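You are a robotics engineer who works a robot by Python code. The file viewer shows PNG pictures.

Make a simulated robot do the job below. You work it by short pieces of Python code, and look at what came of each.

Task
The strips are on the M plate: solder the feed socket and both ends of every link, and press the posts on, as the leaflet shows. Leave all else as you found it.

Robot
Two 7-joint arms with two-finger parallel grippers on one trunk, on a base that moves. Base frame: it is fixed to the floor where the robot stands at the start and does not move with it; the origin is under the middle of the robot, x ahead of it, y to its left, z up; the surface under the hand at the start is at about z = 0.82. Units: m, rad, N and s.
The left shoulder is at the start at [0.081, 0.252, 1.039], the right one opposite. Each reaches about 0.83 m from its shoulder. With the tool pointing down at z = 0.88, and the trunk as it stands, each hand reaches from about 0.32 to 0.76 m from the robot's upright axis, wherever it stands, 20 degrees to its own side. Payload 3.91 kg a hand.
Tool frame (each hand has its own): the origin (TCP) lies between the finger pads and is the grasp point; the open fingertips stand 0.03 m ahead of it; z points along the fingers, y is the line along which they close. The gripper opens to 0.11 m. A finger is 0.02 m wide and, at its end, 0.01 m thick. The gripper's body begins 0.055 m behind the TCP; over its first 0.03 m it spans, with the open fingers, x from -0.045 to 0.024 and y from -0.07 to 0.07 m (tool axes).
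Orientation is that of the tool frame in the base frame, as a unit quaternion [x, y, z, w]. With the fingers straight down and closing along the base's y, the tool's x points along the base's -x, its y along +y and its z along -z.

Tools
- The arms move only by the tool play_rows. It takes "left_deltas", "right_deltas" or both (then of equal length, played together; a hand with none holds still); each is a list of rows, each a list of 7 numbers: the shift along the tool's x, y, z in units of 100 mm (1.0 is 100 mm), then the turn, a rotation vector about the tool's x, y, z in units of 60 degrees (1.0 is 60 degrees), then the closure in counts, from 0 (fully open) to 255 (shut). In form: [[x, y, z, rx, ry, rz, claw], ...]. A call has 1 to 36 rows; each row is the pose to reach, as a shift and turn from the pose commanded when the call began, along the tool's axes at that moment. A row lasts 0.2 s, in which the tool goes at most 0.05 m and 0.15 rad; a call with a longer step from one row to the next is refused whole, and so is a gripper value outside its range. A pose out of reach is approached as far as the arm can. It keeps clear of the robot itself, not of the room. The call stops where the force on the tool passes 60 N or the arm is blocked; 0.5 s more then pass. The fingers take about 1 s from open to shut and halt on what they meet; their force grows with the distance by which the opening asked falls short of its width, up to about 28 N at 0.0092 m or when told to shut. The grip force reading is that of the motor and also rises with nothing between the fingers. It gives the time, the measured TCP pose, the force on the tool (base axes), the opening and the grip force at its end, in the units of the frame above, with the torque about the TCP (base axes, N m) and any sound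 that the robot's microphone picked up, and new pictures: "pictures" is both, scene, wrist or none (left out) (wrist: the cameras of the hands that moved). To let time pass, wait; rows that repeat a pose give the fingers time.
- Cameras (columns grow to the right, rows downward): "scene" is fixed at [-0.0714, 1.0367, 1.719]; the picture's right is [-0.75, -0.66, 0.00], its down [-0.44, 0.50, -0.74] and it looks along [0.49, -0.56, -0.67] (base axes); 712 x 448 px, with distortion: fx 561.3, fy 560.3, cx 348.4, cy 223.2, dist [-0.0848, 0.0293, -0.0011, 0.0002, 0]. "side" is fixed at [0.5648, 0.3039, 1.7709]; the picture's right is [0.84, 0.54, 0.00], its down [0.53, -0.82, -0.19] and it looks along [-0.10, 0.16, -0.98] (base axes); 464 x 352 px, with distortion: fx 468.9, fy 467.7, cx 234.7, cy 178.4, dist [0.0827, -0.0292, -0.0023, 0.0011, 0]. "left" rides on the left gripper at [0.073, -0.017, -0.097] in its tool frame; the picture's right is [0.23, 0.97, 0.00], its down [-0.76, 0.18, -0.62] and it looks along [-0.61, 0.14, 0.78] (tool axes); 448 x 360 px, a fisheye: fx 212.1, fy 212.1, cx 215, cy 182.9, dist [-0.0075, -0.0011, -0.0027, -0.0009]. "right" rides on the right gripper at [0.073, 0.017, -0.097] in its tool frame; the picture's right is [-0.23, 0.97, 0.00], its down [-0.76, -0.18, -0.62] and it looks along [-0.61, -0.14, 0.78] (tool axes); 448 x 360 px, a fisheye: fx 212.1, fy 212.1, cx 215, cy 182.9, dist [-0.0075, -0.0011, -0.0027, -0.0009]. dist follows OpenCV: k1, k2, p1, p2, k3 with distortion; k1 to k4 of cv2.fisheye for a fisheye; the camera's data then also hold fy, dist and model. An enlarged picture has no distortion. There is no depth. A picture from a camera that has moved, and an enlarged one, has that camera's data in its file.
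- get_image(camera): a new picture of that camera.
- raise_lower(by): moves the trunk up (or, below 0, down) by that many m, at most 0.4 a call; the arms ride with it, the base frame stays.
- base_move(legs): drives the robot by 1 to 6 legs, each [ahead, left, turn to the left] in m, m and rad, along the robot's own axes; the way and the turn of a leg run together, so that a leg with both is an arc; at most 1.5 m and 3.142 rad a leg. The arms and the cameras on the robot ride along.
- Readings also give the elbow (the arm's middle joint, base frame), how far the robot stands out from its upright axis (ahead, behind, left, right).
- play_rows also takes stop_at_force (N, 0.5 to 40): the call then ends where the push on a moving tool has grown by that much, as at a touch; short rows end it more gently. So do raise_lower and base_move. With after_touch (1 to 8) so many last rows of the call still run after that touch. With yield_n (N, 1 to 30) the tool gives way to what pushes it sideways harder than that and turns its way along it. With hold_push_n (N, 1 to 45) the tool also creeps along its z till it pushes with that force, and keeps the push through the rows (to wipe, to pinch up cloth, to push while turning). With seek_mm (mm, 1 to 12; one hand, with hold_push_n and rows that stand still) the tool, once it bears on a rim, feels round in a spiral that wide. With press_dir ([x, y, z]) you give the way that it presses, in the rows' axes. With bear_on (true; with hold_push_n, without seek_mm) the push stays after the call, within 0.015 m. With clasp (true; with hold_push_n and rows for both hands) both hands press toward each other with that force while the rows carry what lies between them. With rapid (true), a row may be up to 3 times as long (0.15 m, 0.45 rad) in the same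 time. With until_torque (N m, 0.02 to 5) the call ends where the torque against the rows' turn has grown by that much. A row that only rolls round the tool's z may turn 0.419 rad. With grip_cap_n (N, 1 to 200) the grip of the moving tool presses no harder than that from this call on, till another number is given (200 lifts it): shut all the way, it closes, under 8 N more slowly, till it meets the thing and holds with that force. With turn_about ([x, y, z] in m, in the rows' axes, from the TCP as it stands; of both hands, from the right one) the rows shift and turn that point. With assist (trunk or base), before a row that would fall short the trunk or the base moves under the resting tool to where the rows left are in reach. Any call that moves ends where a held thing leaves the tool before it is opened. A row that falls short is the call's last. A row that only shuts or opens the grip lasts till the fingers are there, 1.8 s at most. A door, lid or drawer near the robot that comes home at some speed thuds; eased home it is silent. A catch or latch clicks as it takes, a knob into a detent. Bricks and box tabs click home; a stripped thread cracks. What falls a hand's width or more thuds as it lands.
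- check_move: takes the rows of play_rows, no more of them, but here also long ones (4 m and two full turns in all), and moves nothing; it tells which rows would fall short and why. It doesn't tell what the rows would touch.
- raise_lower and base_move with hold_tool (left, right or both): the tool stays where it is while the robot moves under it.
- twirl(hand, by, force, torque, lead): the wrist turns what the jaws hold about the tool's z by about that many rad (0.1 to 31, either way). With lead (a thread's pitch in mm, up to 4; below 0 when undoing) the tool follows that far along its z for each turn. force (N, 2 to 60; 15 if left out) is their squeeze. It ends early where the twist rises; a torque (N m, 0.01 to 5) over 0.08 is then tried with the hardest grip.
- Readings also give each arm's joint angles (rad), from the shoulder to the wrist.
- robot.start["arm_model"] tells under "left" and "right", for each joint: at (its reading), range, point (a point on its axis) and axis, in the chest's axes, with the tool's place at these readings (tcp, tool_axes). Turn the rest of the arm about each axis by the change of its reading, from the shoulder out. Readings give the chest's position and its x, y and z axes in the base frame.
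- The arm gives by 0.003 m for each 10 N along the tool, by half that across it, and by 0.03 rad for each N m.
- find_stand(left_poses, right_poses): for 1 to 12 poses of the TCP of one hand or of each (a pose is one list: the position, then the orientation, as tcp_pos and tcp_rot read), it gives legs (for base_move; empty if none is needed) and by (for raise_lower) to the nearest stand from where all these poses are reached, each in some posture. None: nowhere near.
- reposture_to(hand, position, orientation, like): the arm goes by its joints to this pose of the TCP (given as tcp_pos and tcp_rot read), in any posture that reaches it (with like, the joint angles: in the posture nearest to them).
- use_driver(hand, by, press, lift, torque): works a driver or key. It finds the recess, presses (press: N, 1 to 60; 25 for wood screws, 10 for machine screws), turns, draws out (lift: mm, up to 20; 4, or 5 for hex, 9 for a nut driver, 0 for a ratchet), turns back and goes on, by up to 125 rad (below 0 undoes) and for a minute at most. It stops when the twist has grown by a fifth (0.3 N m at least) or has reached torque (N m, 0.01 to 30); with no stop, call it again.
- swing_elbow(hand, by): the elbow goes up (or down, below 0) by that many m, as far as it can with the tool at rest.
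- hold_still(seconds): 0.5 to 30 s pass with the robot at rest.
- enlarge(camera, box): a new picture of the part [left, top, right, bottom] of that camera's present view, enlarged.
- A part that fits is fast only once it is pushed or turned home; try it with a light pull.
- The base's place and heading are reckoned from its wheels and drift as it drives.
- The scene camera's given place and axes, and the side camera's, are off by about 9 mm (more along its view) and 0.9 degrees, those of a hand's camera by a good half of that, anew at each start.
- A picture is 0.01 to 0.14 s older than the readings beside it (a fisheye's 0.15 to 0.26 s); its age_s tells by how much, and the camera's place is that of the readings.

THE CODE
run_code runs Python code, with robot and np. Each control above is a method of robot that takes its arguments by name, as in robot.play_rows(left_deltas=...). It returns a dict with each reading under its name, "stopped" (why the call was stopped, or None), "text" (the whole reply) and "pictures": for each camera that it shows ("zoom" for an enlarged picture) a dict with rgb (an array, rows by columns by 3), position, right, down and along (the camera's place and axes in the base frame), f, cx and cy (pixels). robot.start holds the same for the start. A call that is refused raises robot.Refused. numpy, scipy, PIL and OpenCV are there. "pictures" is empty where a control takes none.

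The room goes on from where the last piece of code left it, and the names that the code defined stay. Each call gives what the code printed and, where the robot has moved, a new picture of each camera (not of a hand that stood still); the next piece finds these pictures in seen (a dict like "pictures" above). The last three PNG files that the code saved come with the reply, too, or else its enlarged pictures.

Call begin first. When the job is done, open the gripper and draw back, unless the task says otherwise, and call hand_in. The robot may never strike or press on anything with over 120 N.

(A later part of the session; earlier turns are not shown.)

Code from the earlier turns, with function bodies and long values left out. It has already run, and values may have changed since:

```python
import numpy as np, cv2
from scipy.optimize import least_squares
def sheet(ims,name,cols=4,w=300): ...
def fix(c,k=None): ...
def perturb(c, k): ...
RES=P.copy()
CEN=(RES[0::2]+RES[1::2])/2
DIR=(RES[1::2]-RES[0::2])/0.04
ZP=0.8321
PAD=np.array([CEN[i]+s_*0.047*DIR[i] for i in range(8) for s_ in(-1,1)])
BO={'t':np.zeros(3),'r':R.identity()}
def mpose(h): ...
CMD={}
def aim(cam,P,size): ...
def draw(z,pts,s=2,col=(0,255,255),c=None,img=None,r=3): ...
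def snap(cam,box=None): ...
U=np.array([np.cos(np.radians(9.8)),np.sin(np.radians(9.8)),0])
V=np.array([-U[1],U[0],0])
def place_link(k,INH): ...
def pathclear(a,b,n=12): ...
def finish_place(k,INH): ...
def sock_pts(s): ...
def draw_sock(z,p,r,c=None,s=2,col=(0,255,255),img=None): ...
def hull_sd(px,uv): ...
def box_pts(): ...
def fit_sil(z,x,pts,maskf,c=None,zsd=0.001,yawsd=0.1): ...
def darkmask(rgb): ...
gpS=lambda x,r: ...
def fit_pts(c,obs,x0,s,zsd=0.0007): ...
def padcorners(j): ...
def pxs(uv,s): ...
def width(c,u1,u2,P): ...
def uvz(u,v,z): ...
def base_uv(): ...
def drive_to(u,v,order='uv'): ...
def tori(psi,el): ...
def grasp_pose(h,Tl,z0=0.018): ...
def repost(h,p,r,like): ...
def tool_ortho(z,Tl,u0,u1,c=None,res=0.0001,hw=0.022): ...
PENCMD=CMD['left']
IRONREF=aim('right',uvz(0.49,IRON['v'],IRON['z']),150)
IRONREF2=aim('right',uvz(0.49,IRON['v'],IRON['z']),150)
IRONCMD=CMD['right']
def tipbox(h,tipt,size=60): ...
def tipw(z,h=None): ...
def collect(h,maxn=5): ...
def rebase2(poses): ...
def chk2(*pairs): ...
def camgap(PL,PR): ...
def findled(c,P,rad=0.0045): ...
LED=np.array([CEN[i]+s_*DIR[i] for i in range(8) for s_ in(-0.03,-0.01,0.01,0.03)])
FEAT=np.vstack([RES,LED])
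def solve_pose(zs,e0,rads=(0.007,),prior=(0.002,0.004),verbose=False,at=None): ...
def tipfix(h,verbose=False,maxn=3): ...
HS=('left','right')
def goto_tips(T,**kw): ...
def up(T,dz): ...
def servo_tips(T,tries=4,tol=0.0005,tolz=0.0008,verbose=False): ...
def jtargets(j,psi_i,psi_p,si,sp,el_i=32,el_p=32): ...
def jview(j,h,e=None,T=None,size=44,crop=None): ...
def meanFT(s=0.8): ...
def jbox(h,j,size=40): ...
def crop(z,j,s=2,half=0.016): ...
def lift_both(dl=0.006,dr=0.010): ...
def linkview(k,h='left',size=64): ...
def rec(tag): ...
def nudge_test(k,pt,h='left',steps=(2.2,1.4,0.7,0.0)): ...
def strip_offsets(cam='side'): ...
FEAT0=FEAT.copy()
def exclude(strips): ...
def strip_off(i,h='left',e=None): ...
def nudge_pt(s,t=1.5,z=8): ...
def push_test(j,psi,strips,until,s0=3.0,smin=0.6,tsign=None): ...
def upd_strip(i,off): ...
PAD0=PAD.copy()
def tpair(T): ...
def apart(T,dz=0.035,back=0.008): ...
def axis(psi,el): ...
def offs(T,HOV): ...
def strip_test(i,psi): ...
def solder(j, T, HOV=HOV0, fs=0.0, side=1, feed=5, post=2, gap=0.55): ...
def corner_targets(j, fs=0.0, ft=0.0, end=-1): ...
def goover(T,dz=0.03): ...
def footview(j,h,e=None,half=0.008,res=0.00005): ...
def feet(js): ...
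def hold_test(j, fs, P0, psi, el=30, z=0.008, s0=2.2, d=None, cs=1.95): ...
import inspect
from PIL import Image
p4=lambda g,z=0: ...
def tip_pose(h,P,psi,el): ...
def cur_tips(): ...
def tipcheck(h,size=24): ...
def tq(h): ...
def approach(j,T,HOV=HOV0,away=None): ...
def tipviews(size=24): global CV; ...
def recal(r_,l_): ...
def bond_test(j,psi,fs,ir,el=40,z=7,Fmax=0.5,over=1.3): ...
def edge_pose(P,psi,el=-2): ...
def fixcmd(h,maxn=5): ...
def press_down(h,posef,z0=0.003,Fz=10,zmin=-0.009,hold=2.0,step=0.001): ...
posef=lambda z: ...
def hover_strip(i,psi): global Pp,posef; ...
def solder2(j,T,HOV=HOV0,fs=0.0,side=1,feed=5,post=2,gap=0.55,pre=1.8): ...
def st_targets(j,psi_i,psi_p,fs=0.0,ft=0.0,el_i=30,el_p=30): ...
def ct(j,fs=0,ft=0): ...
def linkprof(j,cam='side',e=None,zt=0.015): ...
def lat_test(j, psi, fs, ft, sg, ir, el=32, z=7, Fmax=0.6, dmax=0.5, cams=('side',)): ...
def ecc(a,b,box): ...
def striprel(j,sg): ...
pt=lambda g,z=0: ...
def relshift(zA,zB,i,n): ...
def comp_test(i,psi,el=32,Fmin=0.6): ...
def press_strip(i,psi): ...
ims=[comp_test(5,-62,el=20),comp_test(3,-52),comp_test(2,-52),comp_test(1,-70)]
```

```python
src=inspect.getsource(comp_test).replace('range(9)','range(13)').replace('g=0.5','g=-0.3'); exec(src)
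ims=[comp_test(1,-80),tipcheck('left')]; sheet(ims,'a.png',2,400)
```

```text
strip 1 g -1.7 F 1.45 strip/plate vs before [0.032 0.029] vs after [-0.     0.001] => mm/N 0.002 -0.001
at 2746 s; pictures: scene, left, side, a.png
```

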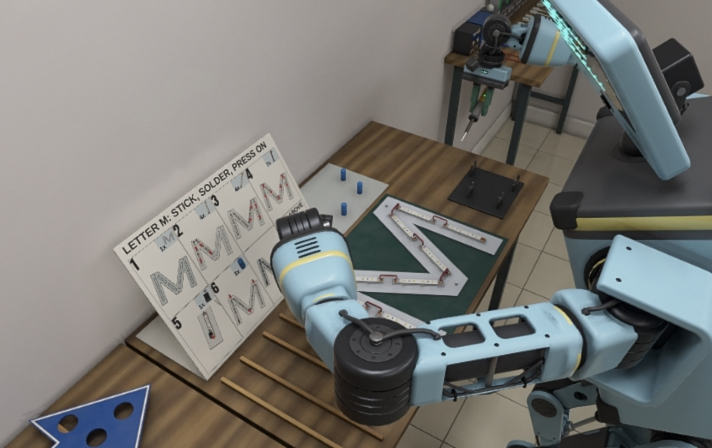

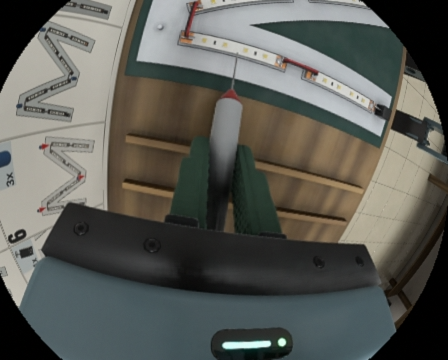

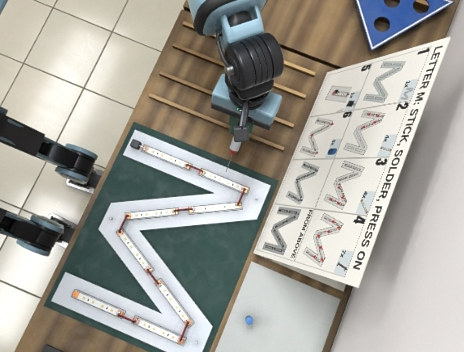

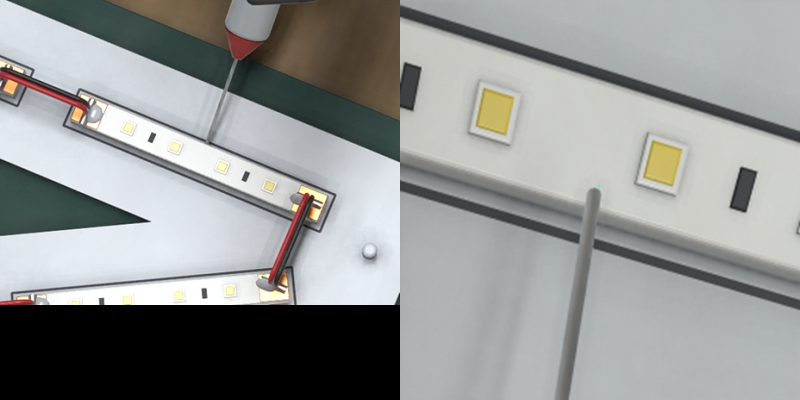

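```python
goto_tips({'left':(uvz(0.46,0.43,0.92),-80,30)},v=0.012,w=0.06,quiet=True)
A_=[];B_=[]
for i in range(8):
    so=strip_off(i,'side'); n=np.cross([0,0,1],DIR[i]); print(i,so)
    for k,x in zip((2*i,2*i+1),so):
        if x is not None: A_.append(FEAT0[k,:2]); B_.append((RES[k]+(x[0]*DIR[i]+x[1]*n)*1e-3)[:2])
A_=np.array(A_);B_=np.array(B_); ca=A_.mean(0); f=lambda k:((A_-ca)@np.array([[np.cos(k[2]),np.sin(k[2])],[-np.sin(k[2]),np.cos(k[2])]])+ca+k[:2]-B_).ravel()*1e3
s_=least_squares(f,[0,0,0],x_scale=1e-3); print(s_.x[:2]*1e3,np.degrees(s_.x[2]),np.abs(s_.fun).max()); PLT=(ca.copy(),s_.x.copy())
print(PENCMD[0],PENCMD[1].as_quat(),IRONCMD[0],IRONCMD[1].as_quat(),BO)
```

```text
0 [array([ 0.46, -0.93]), array([ 0.43, -1.  ])]
1 [array([ 0.31, -1.25]), array([ 0.29, -1.33])]
2 [array([0.44, 1.3 ]), array([0.43, 1.2 ])]
3 [array([0.28, 1.04]), array([0.32, 1.17])]
4 [array([ 0.41, -1.15]), array([ 0.34, -1.27])]
5 [array([ 0.06, -1.7 ]), array([ 0.08, -1.89])]
6 [array([0.37, 1.18]), array([0.36, 1.15])]
7 [array([0.28, 0.92]), array([0.28, 0.83])]
[ 0.2112 -1.0841] -0.1283750273478555 0.12287034222990822
[ 0.4089 -0.0332  0.8712] [ 0.9205  0.0789  0.3813 -0.0327] [ 0.4588 -0.117   0.8717] [ 0.9205  0.0789  0.3813 -0.0327] {'t': array([-0.0023,  0.0062,  0.0004]), 'r': Rotation.from_matrix(array([[ 1.    , -0.0075,  0.    ],
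                            [ 0.0075,  1.    ,  0.    ],
                            [ 0.    ,  0.    ,  1.    ]]))}
at 2748 s; pictures: scene, left, side, 5012_zoom.png, 5013_zoom.png, 5014_zoom.png
```

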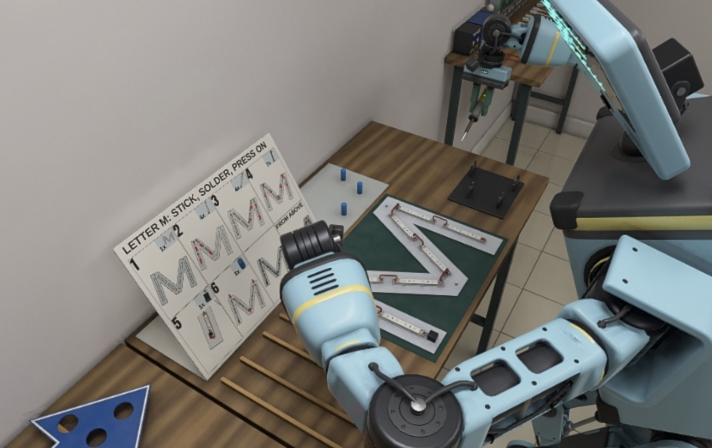

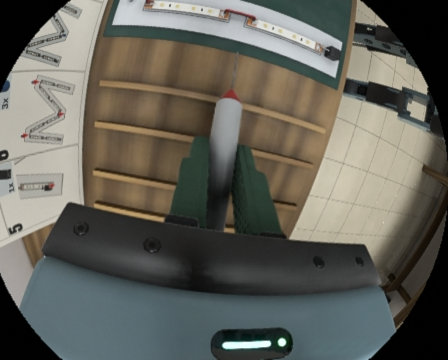

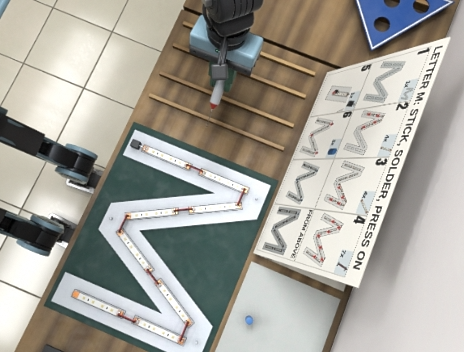

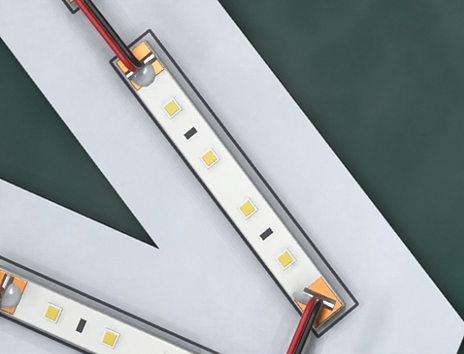

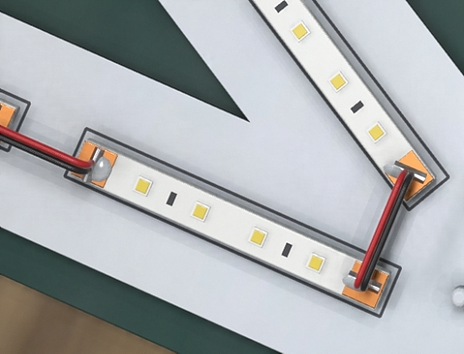

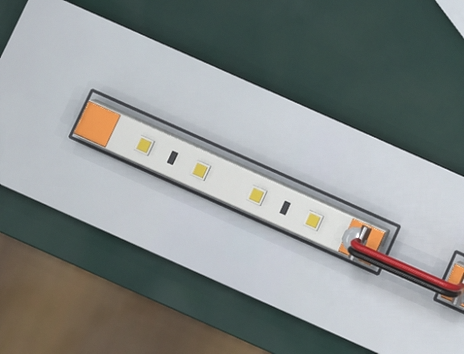

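```python
def apply_plate(ca,k):
    M=np.array([[np.cos(k[2]),np.sin(k[2])],[-np.sin(k[2]),np.cos(k[2])]])
    for Arr in (FEAT0,RES,LED,PAD,PAD0,CEN): Arr[:,:2]=(Arr[:,:2]-ca)@M+ca+k[:2]
    exclude([])
print([type(x) for x in (FEAT0,RES,LED,PAD,PAD0,CEN)],np.shares_memory(FEAT0,RES),np.shares_memory(FEAT0,LED),np.shares_memory(PAD,PAD0),np.shares_memory(FEAT,FEAT0))
apply_plate(*PLT); print([strip_off(i,'side') for i in(0,7)])
Tc={'right':(uvz(0.56,0.02,0.94),45,12),'left':(uvz(0.53,0.30,0.94),-30,14)}
print(chk2(tpair(Tc)),[pathclear(CMD[h],tip_pose(h,*Tc[h])) for h in HS],base_uv())
```

```text
[<class 'numpy.ndarray'>, <class 'numpy.ndarray'>, <class 'numpy.ndarray'>, <class 'numpy.ndarray'>, <class 'numpy.ndarray'>, <class 'numpy.ndarray'>] False False False False
[[array([ 0.01, -0.06]), array([-0.02, -0.03])], [array([0.01, 0.05]), array([-0.03,  0.02])]]
every row is in reach [array([ 0.324,  0.196, -0.38 ]), array([0.283, 0.354, 0.236])] (np.float64(-0.007019182027080816), np.float64(0.1926052467708777), np.float64(9.568395178684748))
at 2748 s; pictures: scene, side, 5016_zoom.png, 5017_zoom.png
```

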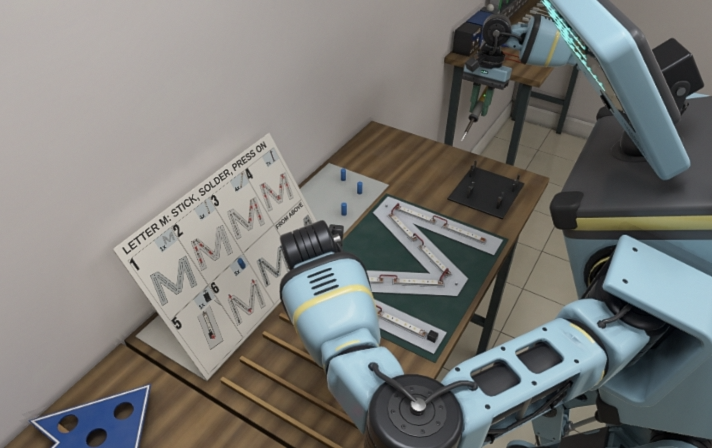

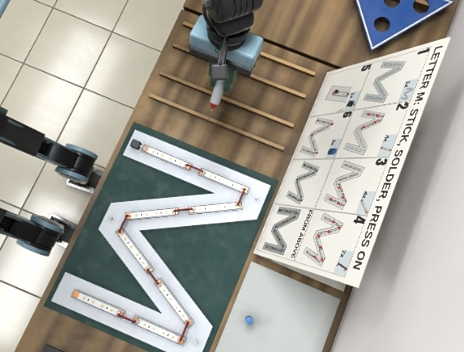

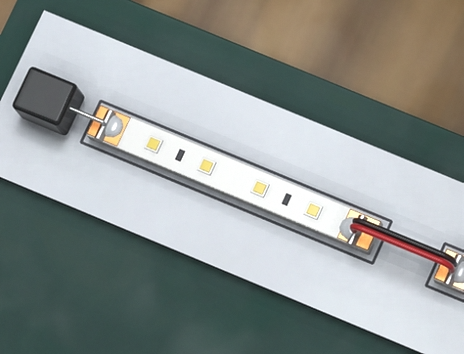

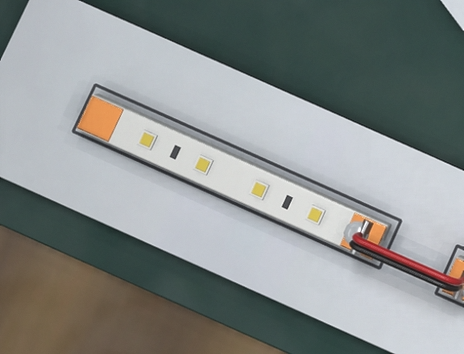

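```python
goto_tips(Tc,v=0.015,w=0.06,quiet=True)
drive_to(-0.072,-0.034); print(cur_tips()); print({h:(mpose(h)[0]@U,mpose(h)[0]@V) for h in HS})
```

```text
None [-0.0647, -0.0452, 0.165]
base u,v (np.float64(-0.07144936039418646), np.float64(-0.03352788241541144), np.float64(9.453803619658583))
{'left': (array([0.4488, 0.1487, 0.9406]), np.float64(-30.500273272469034), np.float64(13.766023782694594)), 'right': (array([ 0.5248, -0.1211,  0.941 ]), np.float64(44.99866760180065), np.float64(11.804729925633843))}
{'left': (np.float64(0.39132924458402646), np.float64(0.13404087209407883)), 'right': (np.float64(0.39939562945395257), np.float64(-0.2777660407123118))}
at 2755 s; pictures: scene, right, left, side
```

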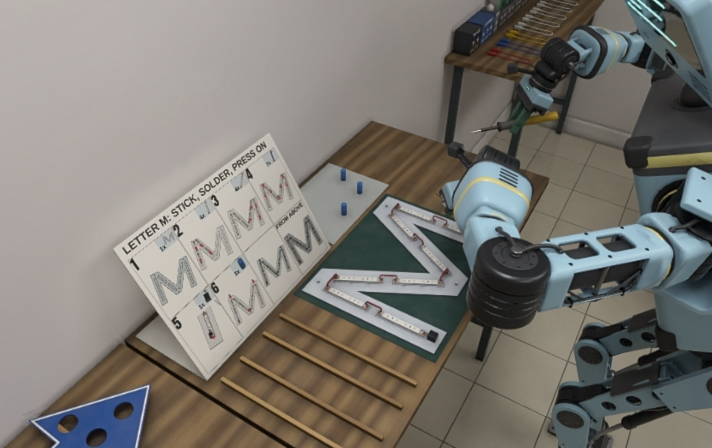

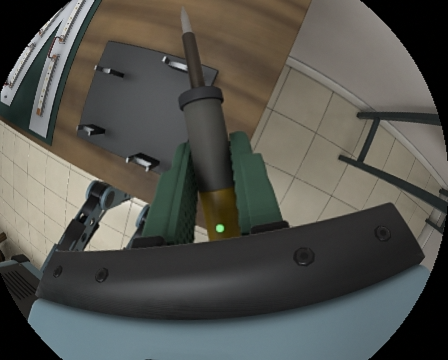

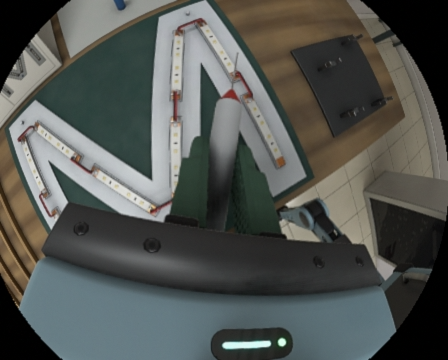

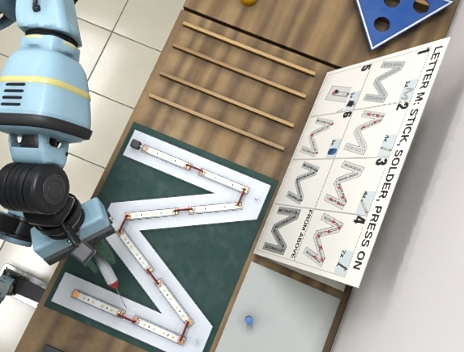

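```python
P1=tpair({'left':(uvz(0.52,0.20,0.94),-20,14),'right':(uvz(0.52,-0.03,0.94),55,8)}); P2_=tpair({'left':(uvz(0.55,0.22,0.95),-5,10),'right':(uvz(0.55,0.0,0.95),40,8)})
print(chk2(P1,P2_)); rebase2([P1,P2_])
T_={'right':(uvz(0.53,-0.16,0.94),30,6)}; goto_tips(T_,v=0.015,w=0.06,hold=2,quiet=True)
P,e,tp=tipfix('right',maxn=5,verbose=True)
z=aim('right',uvz(0.41,-0.15,0.85),200); Image.fromarray(z['rgb']).resize((896,896),Image.LANCZOS).save('a.png')
sheet([IRONREF['rgb'] if isinstance(IRONREF,dict) else IRONREF, IRONREF2['rgb'] if isinstance(IRONREF2,dict) else IRONREF2],'b.png',2,500)
```

```text
every row is in reach
pnp n 30 rms 0.039 e [-1.4  2.5 -0.6  4.1 -3.4  2.2] sd [0.03 0.05 0.03]
pnp n 30 rms 0.048 e [-2.7  3.4 -0.6 -0.3  2.2 -0.6] sd [0.05 0.03 0.06]
pnp n 29 rms 0.064 e [ 0.7  2.1 -0.7  1.7  1.3  3.7] sd [0.03 0.06 0.03]
pnp n 30 rms 0.049 e [-1.   3.3  0.5  0.4  2.7 -0. ] sd [0.07 0.03 0.06]
BO [-3.5392  9.0477  0.0752] 8.835833646172476
pnp n 18 rms 0.032 e [-0.1  0.9  0.2  1.5 -0.6 -1.8] sd [0.14 0.05 0.11]
at 2761 s; pictures: scene, right, left, side, a.png, b.png
```

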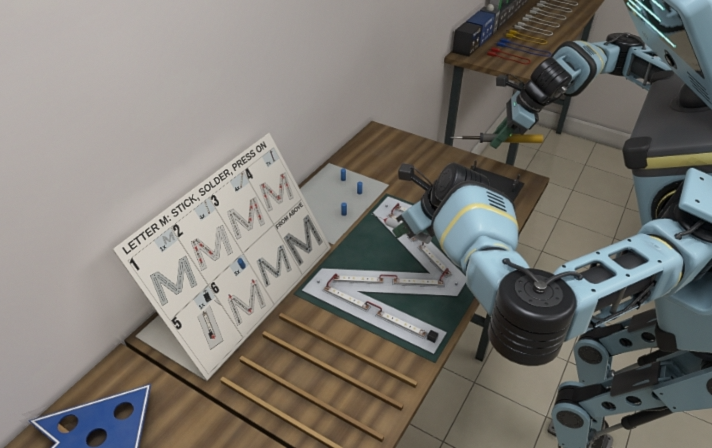

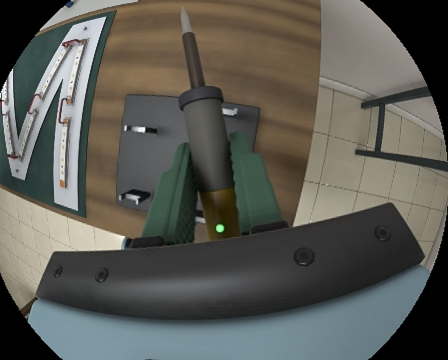

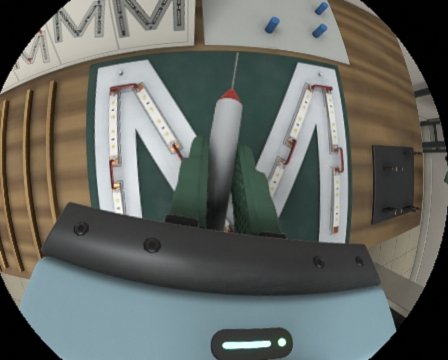

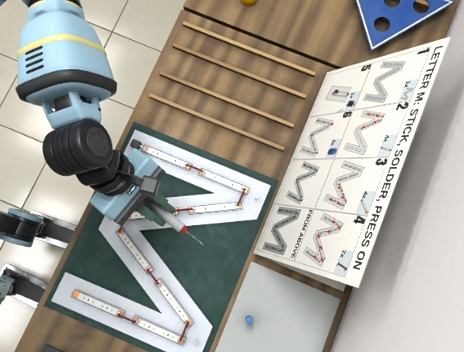

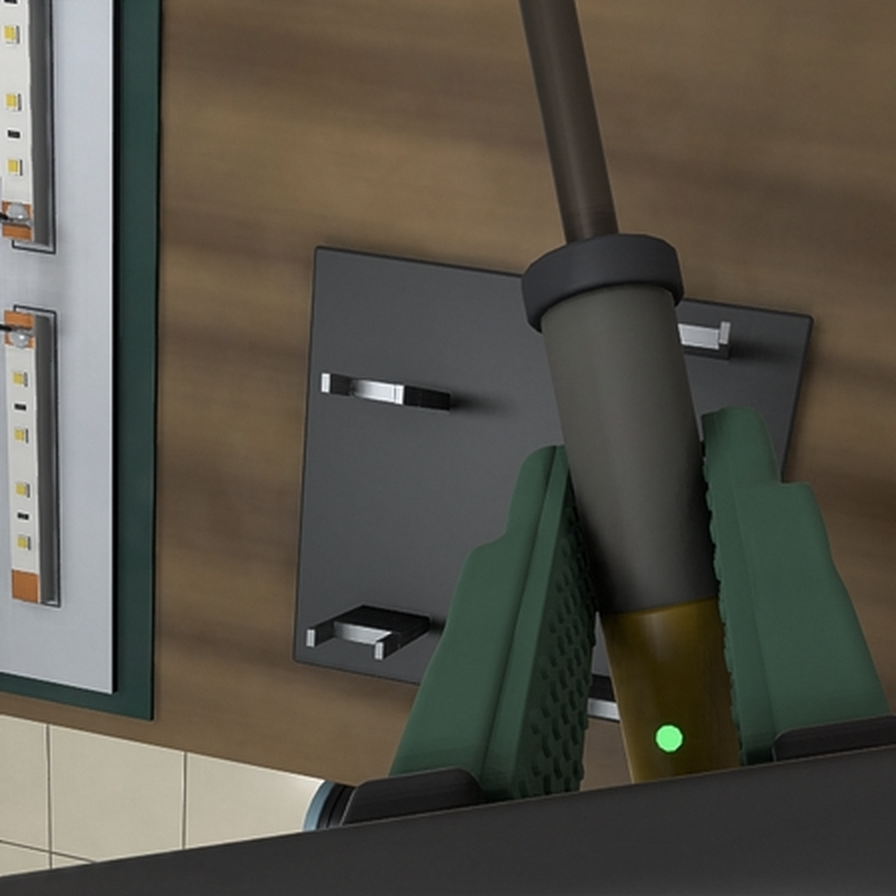

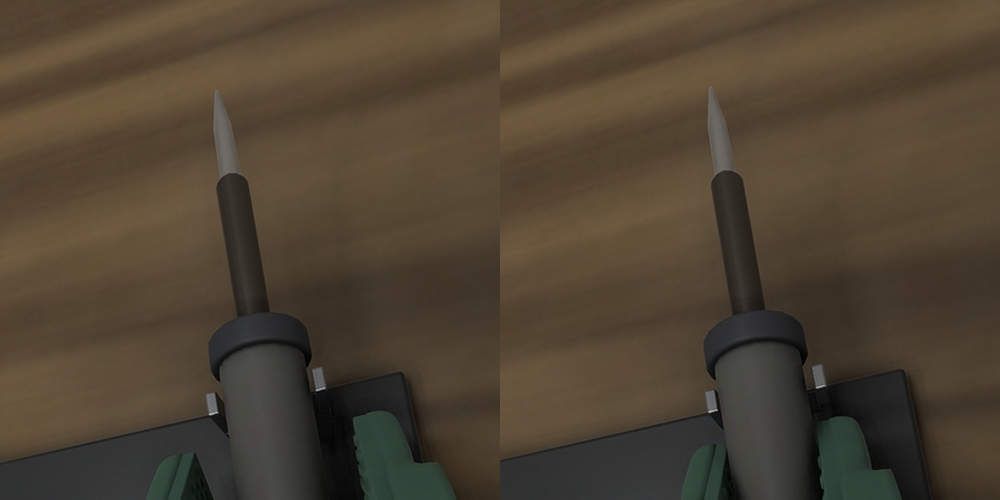

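```python
RV=[perturb(fix(z),e)]
T_={'right':(uvz(0.53,-0.235,0.94),38,6),'left':(uvz(0.50,0.02,0.94),-25,10)}; print(chk2(tpair(T_)),camgap(*tpair(T_)))
goto_tips(T_,v=0.015,w=0.06,hold=2,quiet=True)
for h in HS:
    P,e,tp=tipfix(h,maxn=5,verbose=True); z=aim(h,uvz(0.41,-0.15,0.86),130 if h=='left' else 190); RV.append(perturb(fix(z),e))
ims=[]
for c in RV:
    pts=[uvz(u,v+dv,0.8645) for u,v,w_ in((0.349,-0.1932,0.014),(0.471,-0.1932,0.014),(0.357,-0.1015,0.012),(0.438,-0.1015,0.012)) for dv in(-w_,w_)]
    ims.append(cv2.resize(draw(c,pts,c=c,r=2),(896,896),interpolation=cv2.INTER_CUBIC))
for im,n in zip(ims,'abc'): Image.fromarray(im).save(n+'.png')
```

```text
every row is in reach 0.3916943239096306
pnp n 16 rms 0.041 e [ 1.6 -0.8  0.6  6.4 -1.6  0.7] sd [0.11 0.13 0.09]
Traceback (most recent call last):
  File "code186", line 5, in <module>
    P,e,tp=tipfix(h,maxn=5,verbose=True); z=aim(h,uvz(0.41,-0.15,0.86),130 if h=='left' else 190); RV.append(perturb(fix(z),e))
           ~~~~~~^^^^^^^^^^^^^^^^^^^^^^^
  File "code83", line 35, in tipfix
    zs=collect(h,maxn); e,n,rms=solve_pose(zs,np.zeros(6),verbose=verbose,at=tipw(zs[0])); tp=epose(zs[0],e)
                                                                                  ~~^^^
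IndexError: list index out of range
at 2764 s; pictures: scene, right, left, side, 5052_zoom.png, 5053_zoom.png, 5054_zoom.png
```

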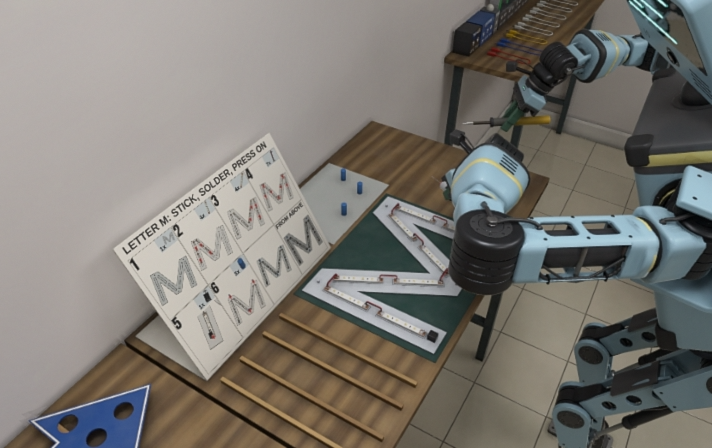

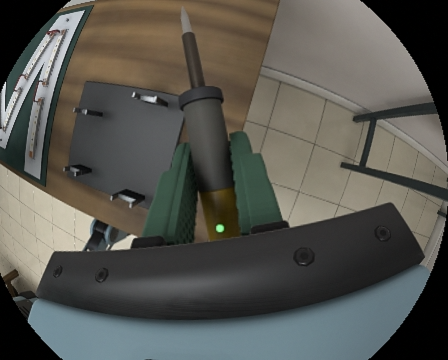

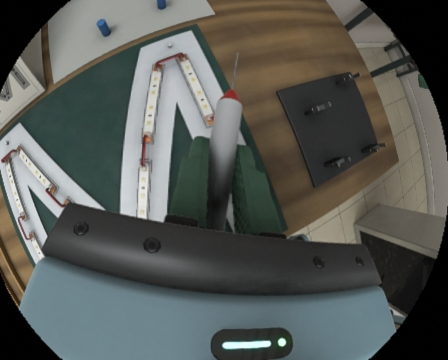

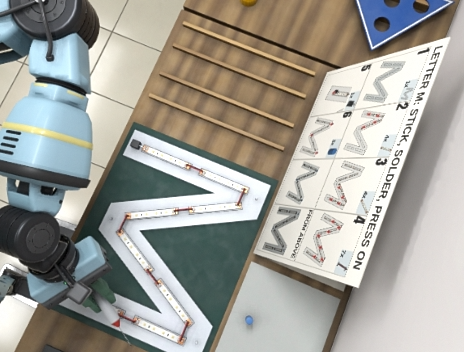

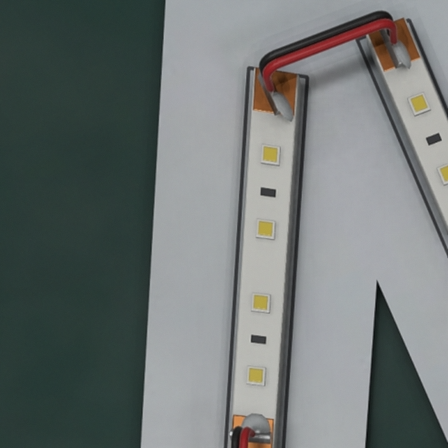

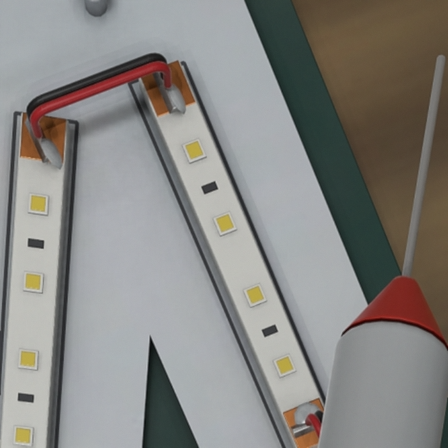

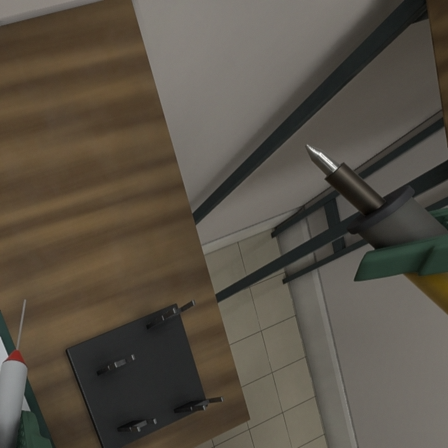

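```python
src=inspect.getsource(collect).replace('60<uv[i,0]<390','22<uv[i,0]<420').replace('d[i]<0.40','d[i]<0.45').replace('def collect','def collect_w'); exec(src)
def widefix(h,maxn=4):
    zs=collect_w(h,maxn)
    if not zs: return np.zeros(6)
    return solve_pose(zs,np.zeros(6),verbose=True,prior=(0.0015,0.003))[0]
RV=RV[:1]; eL=widefix('left'); eR=widefix('right')
RV.append(perturb(fix(snap('left',[290,62,395,178])),eL)); RV.append(perturb(fix(snap('right',[55,80,185,215])),eR))
PR0=[uvz(u,v+dv,0.8645) for u,v,w_ in((0.349,-0.1932,0.014),(0.471,-0.1932,0.014),(0.357,-0.1015,0.012),(0.438,-0.1015,0.012)) for dv in(-w_,w_)]
for c,n in zip(RV,'abc'):
    im=draw(c,PR0,c=c,r=1); print(im.shape); Image.fromarray(cv2.resize(im,None,fx=2,fy=2,interpolation=cv2.INTER_CUBIC)).save(n+'.png')
```

```text
pnp n 28 rms 0.058 e [ 1.7 -0.3  0.8  2.5 -0.5  1.5] sd [0.08 0.04 0.07]
pnp n 17 rms 0.043 e [-1.   1.7 -0.2  3.5  1.8 -1.6] sd [0.1  0.05 0.09]
(896, 896, 3)
(896, 896, 3)
(896, 896, 3)
at 2764 s; pictures: a.png, b.png, c.png
```

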